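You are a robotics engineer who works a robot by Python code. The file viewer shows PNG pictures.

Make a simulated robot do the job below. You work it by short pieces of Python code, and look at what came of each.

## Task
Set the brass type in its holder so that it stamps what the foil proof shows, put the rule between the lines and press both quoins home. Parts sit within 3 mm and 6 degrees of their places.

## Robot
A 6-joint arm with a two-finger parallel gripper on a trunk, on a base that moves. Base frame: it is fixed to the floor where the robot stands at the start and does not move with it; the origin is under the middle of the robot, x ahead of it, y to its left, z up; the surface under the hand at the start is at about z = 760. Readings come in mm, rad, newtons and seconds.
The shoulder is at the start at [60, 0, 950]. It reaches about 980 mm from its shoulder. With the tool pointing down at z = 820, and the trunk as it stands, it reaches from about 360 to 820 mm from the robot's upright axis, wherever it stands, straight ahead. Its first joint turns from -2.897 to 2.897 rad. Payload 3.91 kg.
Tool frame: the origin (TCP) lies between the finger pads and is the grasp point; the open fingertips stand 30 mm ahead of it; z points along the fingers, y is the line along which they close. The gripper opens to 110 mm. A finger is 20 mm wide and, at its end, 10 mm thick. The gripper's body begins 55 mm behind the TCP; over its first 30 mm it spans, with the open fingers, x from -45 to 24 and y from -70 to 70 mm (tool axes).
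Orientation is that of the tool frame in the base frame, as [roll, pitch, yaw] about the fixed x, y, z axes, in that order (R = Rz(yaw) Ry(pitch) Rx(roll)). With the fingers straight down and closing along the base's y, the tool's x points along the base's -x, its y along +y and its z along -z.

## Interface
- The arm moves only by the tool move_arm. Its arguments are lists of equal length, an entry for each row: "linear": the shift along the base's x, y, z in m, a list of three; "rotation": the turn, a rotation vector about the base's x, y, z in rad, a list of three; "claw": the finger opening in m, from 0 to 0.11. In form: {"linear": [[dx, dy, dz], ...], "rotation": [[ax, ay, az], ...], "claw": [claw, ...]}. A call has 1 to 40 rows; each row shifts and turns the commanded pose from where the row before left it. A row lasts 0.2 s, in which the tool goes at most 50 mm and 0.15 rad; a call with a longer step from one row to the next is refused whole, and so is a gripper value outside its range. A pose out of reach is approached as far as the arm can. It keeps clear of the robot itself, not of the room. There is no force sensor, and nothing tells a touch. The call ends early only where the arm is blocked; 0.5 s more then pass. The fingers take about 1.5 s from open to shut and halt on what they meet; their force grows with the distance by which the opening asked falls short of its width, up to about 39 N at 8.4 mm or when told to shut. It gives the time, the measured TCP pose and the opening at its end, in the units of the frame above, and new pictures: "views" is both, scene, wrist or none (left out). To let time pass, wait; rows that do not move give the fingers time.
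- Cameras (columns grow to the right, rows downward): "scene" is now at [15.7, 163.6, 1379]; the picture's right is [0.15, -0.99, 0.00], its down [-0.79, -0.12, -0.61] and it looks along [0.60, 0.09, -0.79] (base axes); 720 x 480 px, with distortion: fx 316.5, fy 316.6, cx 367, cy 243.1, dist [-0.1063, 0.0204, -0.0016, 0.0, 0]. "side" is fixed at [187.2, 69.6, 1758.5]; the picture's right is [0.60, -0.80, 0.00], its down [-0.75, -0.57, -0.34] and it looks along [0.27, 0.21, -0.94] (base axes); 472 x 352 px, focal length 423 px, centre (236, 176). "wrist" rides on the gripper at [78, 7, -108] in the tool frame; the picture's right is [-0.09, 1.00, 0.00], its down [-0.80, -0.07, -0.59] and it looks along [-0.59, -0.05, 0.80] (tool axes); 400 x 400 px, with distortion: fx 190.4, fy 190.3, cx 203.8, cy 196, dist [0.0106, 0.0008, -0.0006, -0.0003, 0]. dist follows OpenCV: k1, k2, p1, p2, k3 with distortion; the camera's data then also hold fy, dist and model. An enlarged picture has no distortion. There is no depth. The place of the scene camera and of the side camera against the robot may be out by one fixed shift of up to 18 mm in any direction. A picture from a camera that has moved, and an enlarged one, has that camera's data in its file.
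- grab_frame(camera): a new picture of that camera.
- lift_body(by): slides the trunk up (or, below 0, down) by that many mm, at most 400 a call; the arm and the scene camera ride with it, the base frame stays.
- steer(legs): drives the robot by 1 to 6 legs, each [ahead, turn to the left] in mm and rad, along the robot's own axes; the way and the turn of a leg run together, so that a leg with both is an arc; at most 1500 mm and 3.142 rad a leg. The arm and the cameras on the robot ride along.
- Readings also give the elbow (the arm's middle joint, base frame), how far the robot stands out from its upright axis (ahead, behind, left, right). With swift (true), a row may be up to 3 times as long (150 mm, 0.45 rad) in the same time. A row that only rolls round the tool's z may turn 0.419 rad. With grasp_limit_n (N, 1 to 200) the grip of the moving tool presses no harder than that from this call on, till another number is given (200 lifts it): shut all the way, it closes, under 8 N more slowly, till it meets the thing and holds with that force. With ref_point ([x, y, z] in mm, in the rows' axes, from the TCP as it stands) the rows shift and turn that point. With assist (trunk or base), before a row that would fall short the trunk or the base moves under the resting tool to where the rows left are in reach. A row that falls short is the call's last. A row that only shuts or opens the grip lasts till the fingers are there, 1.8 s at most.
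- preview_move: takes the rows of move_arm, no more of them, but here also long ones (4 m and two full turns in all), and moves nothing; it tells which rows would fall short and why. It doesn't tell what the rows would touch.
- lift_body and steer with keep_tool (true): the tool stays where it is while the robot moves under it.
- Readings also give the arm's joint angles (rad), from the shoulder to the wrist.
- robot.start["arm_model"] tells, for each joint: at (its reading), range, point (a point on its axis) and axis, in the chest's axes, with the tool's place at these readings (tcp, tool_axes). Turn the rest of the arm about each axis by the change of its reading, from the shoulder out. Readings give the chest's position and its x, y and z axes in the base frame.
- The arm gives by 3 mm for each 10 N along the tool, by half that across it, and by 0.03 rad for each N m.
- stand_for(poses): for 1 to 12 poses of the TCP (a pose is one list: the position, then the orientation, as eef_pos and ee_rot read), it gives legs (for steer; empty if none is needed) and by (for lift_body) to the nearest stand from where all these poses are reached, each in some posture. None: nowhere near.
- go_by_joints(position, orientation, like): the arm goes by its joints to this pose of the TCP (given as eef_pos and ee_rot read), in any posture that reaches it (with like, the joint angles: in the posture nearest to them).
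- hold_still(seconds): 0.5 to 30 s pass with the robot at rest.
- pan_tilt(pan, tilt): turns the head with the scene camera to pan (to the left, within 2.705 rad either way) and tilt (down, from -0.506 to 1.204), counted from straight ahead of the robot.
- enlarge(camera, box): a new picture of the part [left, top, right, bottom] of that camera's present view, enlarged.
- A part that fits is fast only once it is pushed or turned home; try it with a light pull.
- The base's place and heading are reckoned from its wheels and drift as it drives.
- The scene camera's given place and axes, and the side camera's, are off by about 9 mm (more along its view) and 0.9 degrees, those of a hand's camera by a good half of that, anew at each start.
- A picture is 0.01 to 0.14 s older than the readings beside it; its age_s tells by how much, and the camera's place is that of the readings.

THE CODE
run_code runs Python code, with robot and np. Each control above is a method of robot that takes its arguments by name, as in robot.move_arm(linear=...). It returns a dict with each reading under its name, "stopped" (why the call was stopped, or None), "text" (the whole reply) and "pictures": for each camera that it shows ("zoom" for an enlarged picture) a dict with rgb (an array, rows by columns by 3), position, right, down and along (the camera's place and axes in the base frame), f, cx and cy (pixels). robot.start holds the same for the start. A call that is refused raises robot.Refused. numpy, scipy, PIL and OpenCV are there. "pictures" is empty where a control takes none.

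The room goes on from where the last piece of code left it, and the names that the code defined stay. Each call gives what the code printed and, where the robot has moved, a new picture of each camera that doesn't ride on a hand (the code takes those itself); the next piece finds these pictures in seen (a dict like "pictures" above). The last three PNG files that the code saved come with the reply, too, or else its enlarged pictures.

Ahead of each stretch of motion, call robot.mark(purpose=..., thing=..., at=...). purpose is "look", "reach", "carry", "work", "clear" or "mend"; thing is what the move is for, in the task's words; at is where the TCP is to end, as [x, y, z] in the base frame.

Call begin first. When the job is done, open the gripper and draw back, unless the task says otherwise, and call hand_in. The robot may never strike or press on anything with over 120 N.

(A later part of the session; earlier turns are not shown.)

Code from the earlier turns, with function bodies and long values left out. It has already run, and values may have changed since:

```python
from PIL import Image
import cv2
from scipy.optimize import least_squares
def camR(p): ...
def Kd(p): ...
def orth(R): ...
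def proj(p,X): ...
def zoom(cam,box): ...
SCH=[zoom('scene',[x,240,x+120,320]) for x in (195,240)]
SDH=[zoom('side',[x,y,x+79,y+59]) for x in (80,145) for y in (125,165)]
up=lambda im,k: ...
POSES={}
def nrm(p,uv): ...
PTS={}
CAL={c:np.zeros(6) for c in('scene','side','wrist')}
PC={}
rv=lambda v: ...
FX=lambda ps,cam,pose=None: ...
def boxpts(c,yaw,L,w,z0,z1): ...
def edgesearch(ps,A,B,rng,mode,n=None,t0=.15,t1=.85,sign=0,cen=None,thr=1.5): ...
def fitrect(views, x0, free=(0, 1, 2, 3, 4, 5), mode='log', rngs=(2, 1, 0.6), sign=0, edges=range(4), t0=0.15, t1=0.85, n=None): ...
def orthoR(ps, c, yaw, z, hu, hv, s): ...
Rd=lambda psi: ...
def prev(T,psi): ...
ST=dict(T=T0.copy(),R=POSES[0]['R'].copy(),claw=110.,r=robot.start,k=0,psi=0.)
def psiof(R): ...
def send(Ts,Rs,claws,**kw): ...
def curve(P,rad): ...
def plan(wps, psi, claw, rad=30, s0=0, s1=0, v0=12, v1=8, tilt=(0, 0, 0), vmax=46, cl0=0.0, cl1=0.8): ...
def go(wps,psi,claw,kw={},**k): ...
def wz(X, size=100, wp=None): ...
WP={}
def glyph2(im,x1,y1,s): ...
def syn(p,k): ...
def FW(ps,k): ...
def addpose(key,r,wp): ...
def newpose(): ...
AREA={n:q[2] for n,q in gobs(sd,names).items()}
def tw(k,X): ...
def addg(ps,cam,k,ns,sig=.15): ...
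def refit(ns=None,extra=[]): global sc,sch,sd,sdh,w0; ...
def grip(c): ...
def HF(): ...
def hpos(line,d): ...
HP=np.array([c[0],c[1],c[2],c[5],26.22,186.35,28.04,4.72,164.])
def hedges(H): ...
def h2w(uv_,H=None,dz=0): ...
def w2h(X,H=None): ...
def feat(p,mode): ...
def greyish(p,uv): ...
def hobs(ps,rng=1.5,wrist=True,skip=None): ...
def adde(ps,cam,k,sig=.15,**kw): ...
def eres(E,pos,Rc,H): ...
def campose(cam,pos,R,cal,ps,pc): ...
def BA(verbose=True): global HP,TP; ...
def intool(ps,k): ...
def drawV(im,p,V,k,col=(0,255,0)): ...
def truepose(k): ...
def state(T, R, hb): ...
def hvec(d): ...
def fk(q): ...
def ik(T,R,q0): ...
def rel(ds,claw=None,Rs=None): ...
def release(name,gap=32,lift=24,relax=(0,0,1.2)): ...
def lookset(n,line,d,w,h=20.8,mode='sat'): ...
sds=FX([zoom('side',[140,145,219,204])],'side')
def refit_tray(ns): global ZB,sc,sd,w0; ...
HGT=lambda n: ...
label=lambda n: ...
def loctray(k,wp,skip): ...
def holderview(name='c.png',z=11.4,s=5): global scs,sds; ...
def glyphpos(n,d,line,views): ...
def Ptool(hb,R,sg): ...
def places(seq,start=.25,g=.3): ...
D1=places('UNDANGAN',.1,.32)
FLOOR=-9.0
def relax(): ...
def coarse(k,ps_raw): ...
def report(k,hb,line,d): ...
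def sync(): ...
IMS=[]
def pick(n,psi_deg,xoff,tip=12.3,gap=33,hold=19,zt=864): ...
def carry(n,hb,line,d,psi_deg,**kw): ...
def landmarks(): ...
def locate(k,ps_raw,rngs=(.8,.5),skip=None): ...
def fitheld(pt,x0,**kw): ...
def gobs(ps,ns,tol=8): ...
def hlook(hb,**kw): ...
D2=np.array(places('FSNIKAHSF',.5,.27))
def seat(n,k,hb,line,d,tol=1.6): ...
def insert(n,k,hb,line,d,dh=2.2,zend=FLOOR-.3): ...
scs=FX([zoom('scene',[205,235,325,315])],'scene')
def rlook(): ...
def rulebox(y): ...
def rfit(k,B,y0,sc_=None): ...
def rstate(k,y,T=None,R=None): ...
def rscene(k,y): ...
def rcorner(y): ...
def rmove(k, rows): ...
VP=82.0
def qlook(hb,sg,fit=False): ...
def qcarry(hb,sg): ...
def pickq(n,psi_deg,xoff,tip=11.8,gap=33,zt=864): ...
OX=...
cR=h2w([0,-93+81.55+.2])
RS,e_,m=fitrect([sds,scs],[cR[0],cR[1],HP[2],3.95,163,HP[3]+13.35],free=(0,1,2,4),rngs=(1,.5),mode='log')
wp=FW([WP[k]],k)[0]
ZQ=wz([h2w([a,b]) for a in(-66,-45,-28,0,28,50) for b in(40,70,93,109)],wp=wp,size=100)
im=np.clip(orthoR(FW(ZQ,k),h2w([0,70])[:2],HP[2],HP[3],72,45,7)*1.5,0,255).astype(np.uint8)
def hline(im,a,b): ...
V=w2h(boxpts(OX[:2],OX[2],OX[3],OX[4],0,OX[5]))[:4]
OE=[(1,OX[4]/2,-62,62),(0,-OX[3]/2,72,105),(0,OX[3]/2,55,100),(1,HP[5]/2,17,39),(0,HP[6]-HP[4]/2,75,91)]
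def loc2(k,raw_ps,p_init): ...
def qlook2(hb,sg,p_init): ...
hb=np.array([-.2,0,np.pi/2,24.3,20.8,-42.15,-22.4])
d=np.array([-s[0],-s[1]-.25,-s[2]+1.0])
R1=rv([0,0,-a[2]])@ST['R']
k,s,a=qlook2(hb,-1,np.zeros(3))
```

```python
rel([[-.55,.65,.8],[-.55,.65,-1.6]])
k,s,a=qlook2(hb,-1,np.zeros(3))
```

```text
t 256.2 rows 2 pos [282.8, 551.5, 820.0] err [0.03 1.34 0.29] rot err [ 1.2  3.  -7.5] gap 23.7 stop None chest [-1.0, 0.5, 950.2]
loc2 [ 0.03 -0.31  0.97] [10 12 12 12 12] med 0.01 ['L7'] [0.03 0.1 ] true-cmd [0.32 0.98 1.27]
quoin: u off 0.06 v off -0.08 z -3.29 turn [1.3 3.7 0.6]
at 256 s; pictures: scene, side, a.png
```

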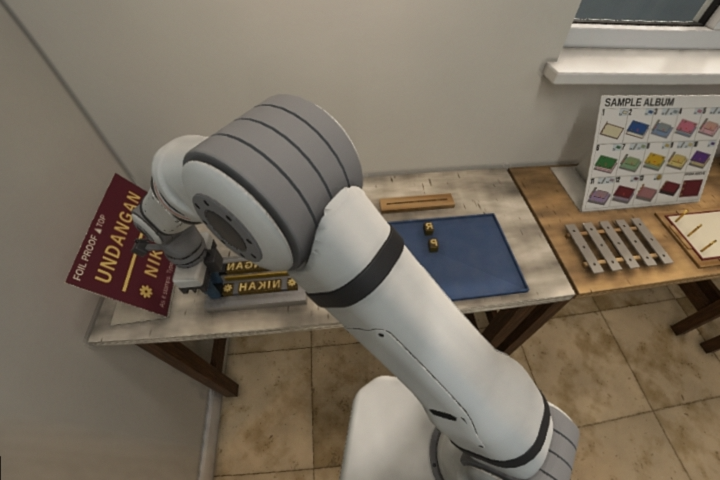

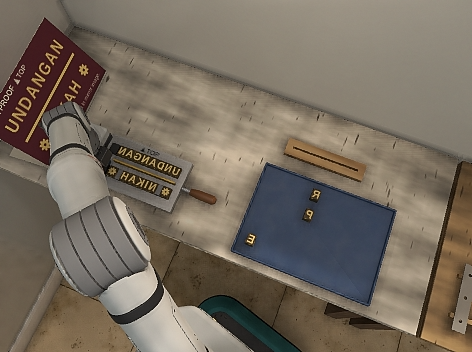

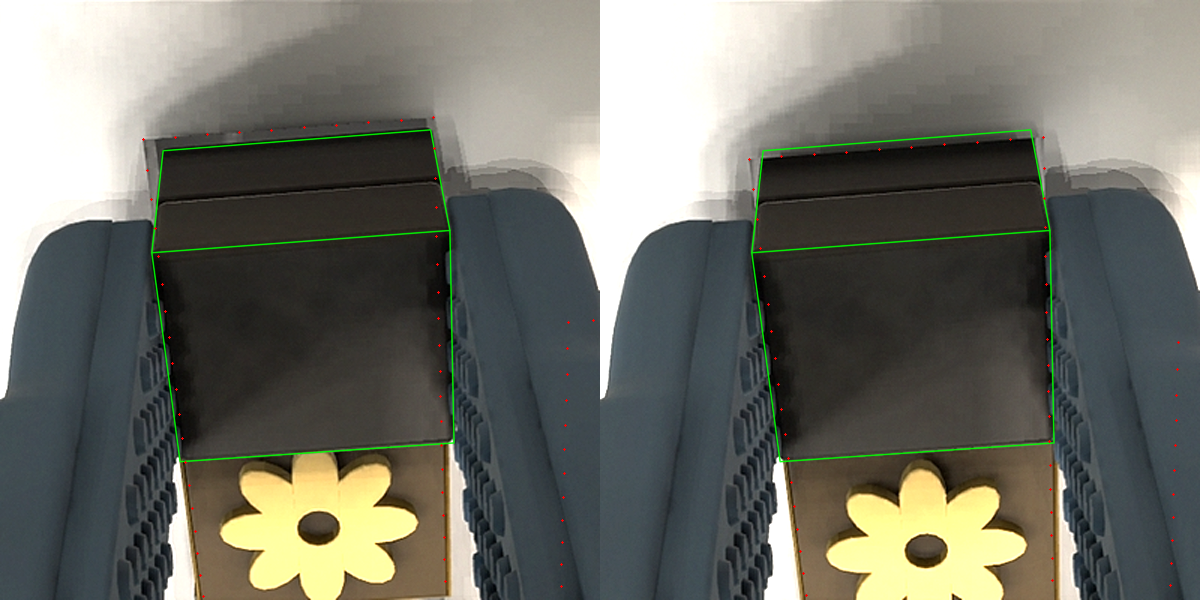

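```python
robot.mark(purpose='work',thing='quoin',at=[float(t) for t in h2w([-HP[6],VP],dz=FLOOR-hb[5])])
rel([[0,0,-3],[0,0,-6.5],[0,0,-10],[0,0,-13.6]])
k,s1,a=qlook2(hb,-1,np.zeros(3))
assert s1[2]<-8.4
ez=truepose(k)[0][2]-ST['T'][2];up_=ez+1.9
rel([[0,0,up_*.4],[0,0,up_*.75],[0,0,up_]])
k,s2,a=qlook2(hb,-1,np.zeros(3));print('rise',s2[2]-s1[2])
```

```text
t 257.1 rows 4 pos [282.3, 551.2, 814.8] err [-0.47  1.04  8.69] rot err [ 5.   0.8 -7.5] gap 23.7 stop None chest [0.1, -0.6, 950.2]
loc2 [0.28 0.1  0.58] [11 12 12 12 12] med 0.012 ['L7'] [0.01 0.09] true-cmd [0.12 1.14 9.28]
quoin: u off -0.00 v off 0.23 z -8.88 turn [4.8 0.3 0.6]
t 257.9 rows 3 pos [282.4, 551.2, 814.8] err [-0.37  1.04 -2.48] rot err [ 4.7  1.9 -7.5] gap 23.7 stop None chest [0.5, 1.1, 950.3]
loc2 [0.25 0.12 0.59] [12 12 12 12 12] med 0.013 ['L7'] [0.01 0.09] true-cmd [ 0.19  1.15 -1.89]
quoin: u off 0.00 v off 0.24 z -8.87 turn [4.8 1.9 0.6]
rise 0.01125361500623967
at 258 s; pictures: scene, side, a.png
```

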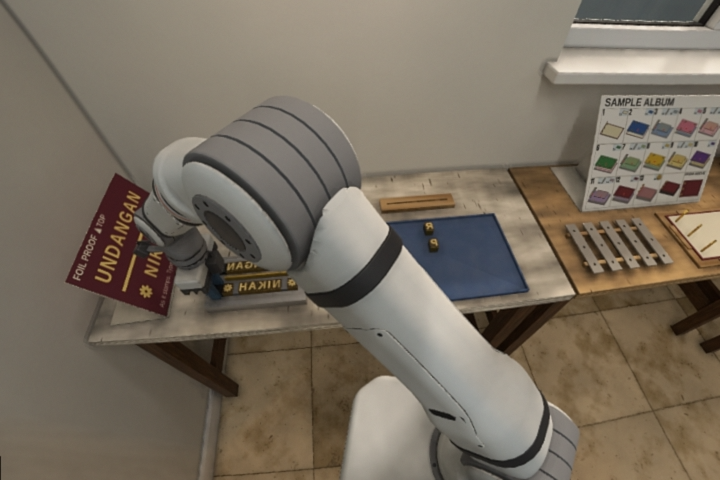

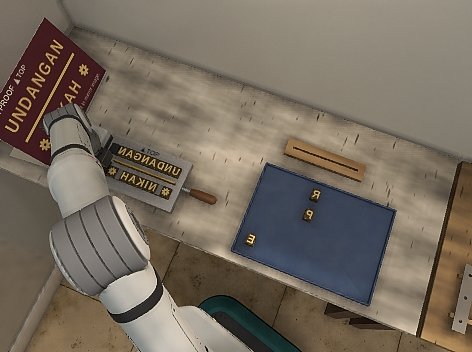

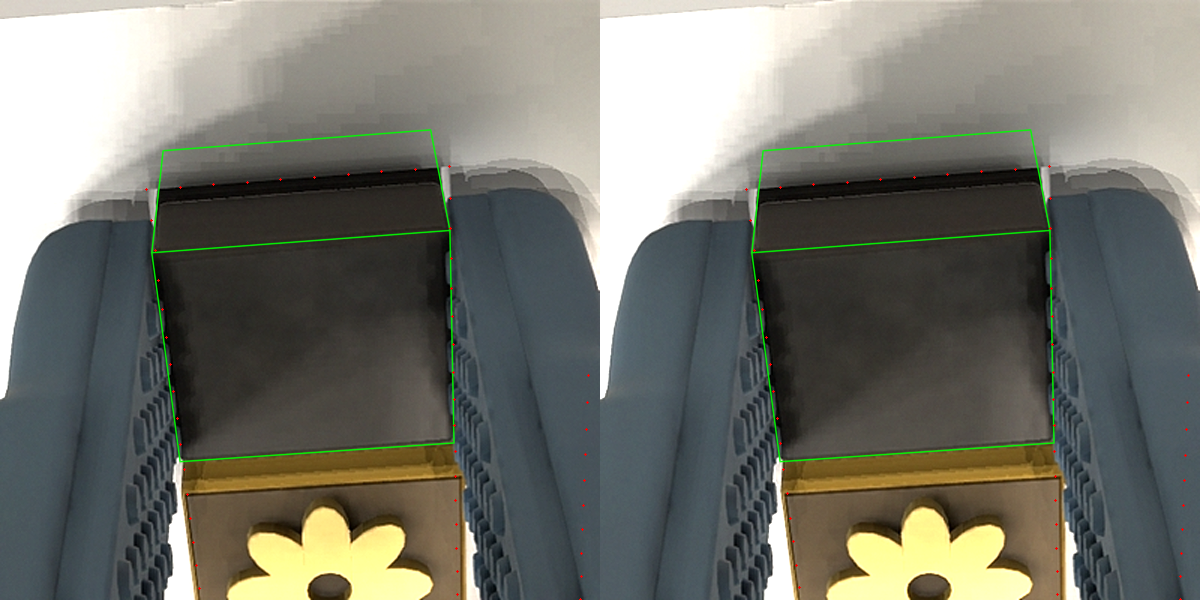

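```python
Te=np.array([450,170,930.])
robot.mark(purpose='clear',thing='quoin',at=[float(t) for t in Te])
T1=ST['T']+[0,0,-2.4];R=ST['R'];T0c=ST['T'].copy()
ST['T']=T1;ST['claw']=29.5
Ts,Rs,cl=plan([np.r_[T1[:2],900],Te],ST['psi'],80,v0=8,v1=10,cl0=.35,cl1=.9)
ST['T']=T0c
send([T1,T1]+Ts,[R,R]+Rs,[0,29.5]+cl)
holderview(s=6)
for line,seq,D in(('up','UNDANGAN',D1),('low','FNIKAHF',D2[[0,2,3,4,5,6,8]])):
    print([(n,glyphpos(n,d-.5,line,[scs,sds])[0].round(1).tolist()) for n,d in zip(seq,D)])
for nm,c,L,w,z in(('Qup',[HP[6],VP],24,20.5,10.7),('Qlow',[-HP[6],VP],24,20.5,10.7),('rule',[.3,-11.6],3.95,162.8,13.35),('S1',[-HP[6],28.3-93],25.2,12.7,9),('S2',[-HP[6],133.6-93],25.2,12.7,9)):
    cw=h2w(c,dz=z);x,e_,m=fitrect([scs,sds],[cw[0],cw[1],HP[2],L,w,cw[2]],free=(0,1,2,5),rngs=(1,.5));print(nm,w2h(np.r_[x[:2],x[5]]).round(1),round(np.degrees(x[2]-HP[2]),1))
im=orthoR(sds,HP[:2],HP[2],HP[3]+12,55,105,4.3)[:,::-1];Image.fromarray(np.clip(im*1.3,0,255).astype(np.uint8)).save('a.png')
print({n:(q[:2]-PTS['g'+n][:2]).round(1) for n,q in gobs(FX([zoom('scene',[370,210,490,300])],'scene'),['R','P','E']).items()})
```

```text
t 262.0 rows 16 pos [450.8, 169.0, 928.6] err [ 0.8 -1.  -1.4] rot err [ 1.2  3.  -2.5] gap 79.9 stop None chest [0.8, -0.0, 950.8]
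[('U', [-0.9, 9.7, 13.4]), ('N', [0.3, 29.6, 13.4]), ('D', [0.2, 48.7, 13.4]), ('A', [-0.4, 70.0, 13.4]), ('N', [0.4, 90.4, 13.4]), ('G', [-0.4, 110.6, 13.4]), ('A', [-0.3, 131.6, 13.3]), ('N', [-0.4, 152.0, 13.3])]
[('F', [0.3, 10.8, 13.3]), ('N', [0.0, 44.6, 13.3]), ('I', [-0.1, 60.5, 13.4]), ('K', [-0.4, 74.5, 13.3]), ('A', [-0.4, 96.7, 13.4]), ('H', [-0.2, 117.2, 13.3]), ('F', [0.3, 150.9, 13.4])]
Qup [28.3 82.2 10.3] 0.3
Qlow [-27.6  82.3  10.2] 0.4
rule [  0.4 -11.5  13. ] -0.0
S1 [-27.5 -64.7   8.5] -0.3
S2 [-28.2  40.9   8.3] -0.2
{'R': array([-0.1, -0.1]), 'P': array([-0. , -0.1]), 'E': array([-0. , -0.1])}
at 262 s; pictures: scene, side, c.png, a.png
```

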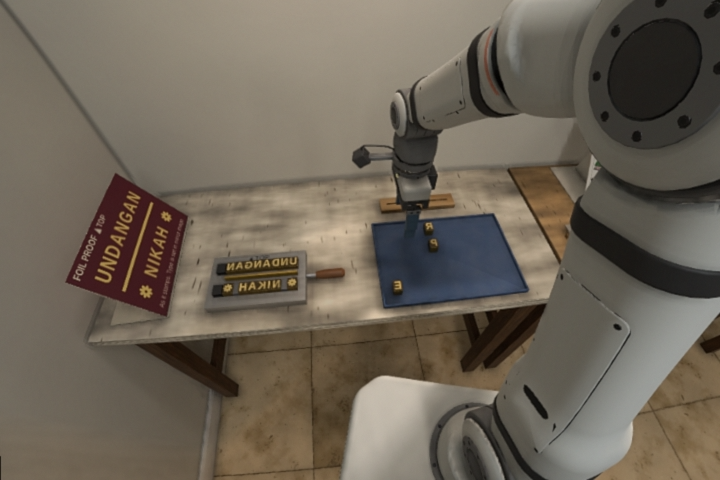

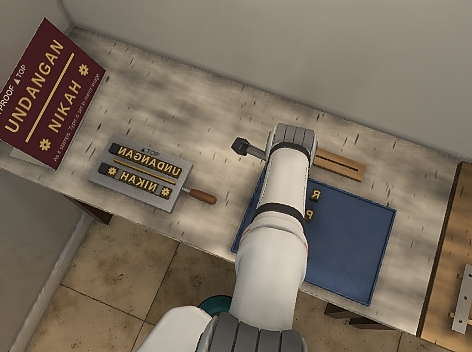

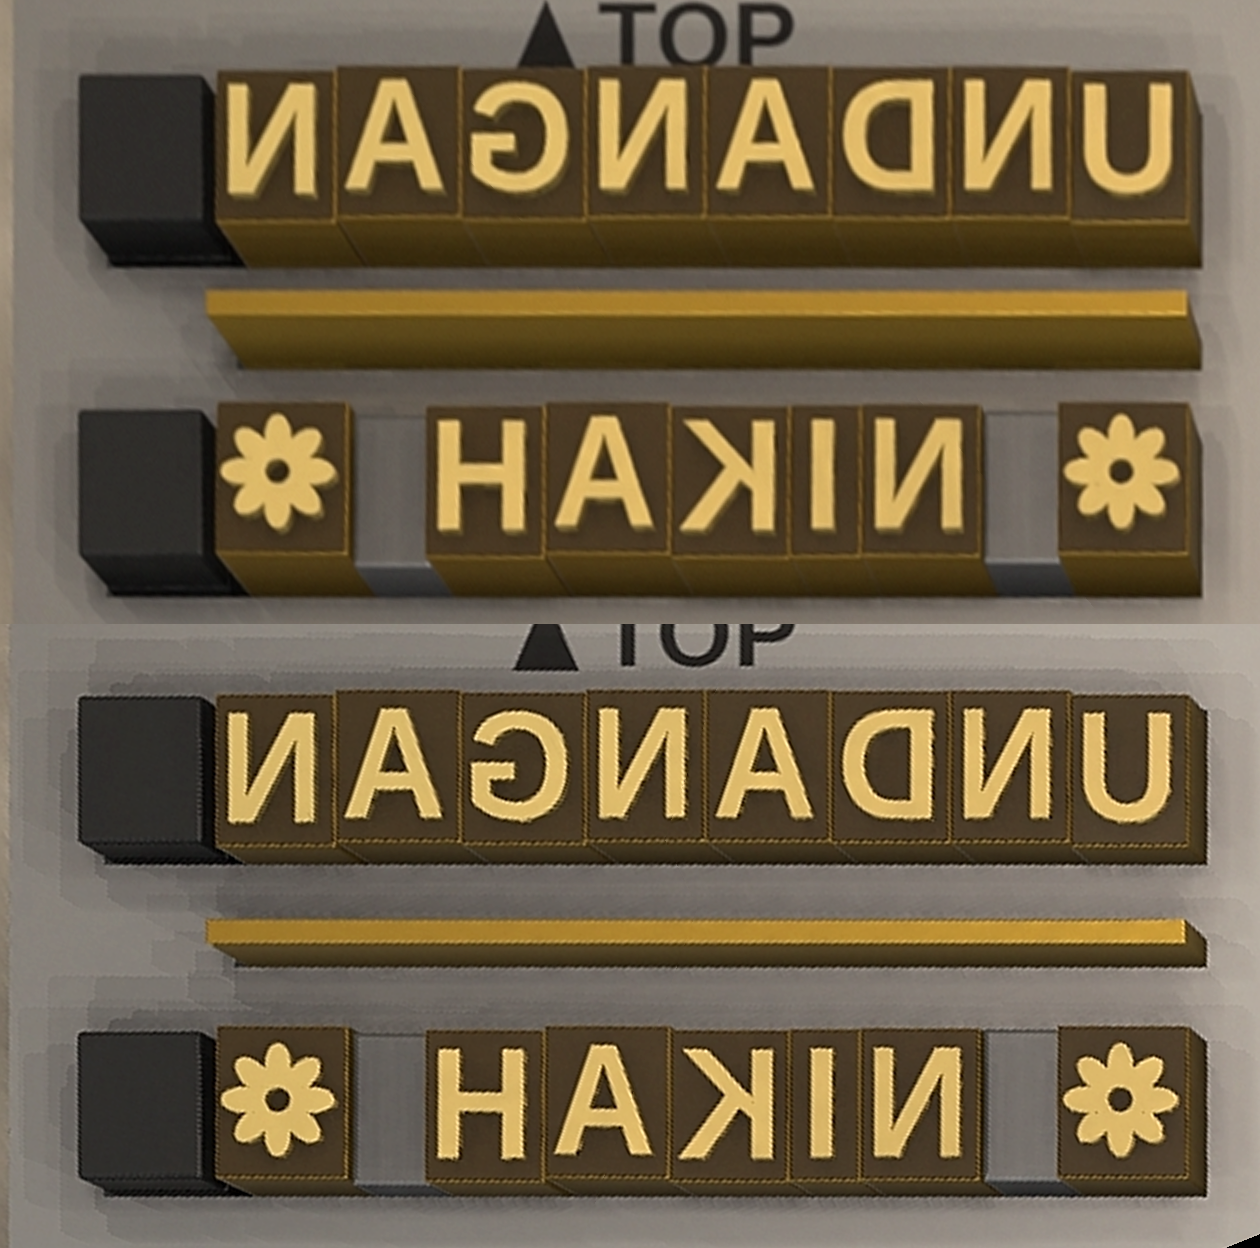

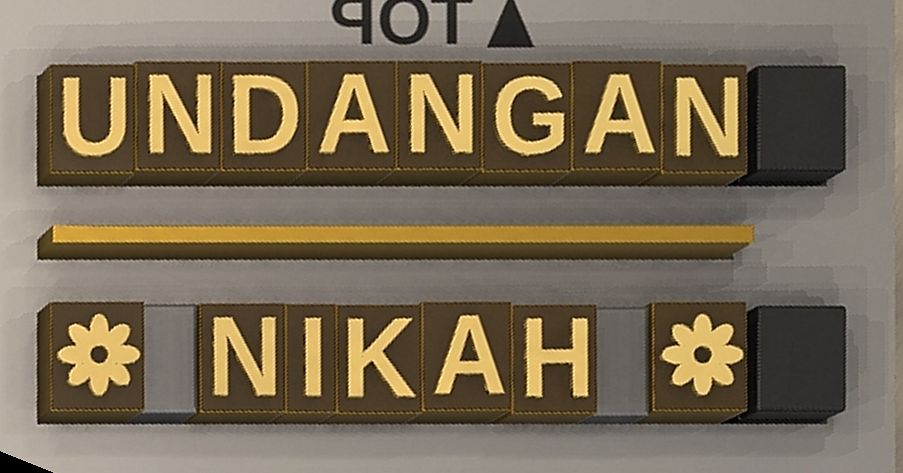

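Request:
hand_in()

```text
Handed in.
```

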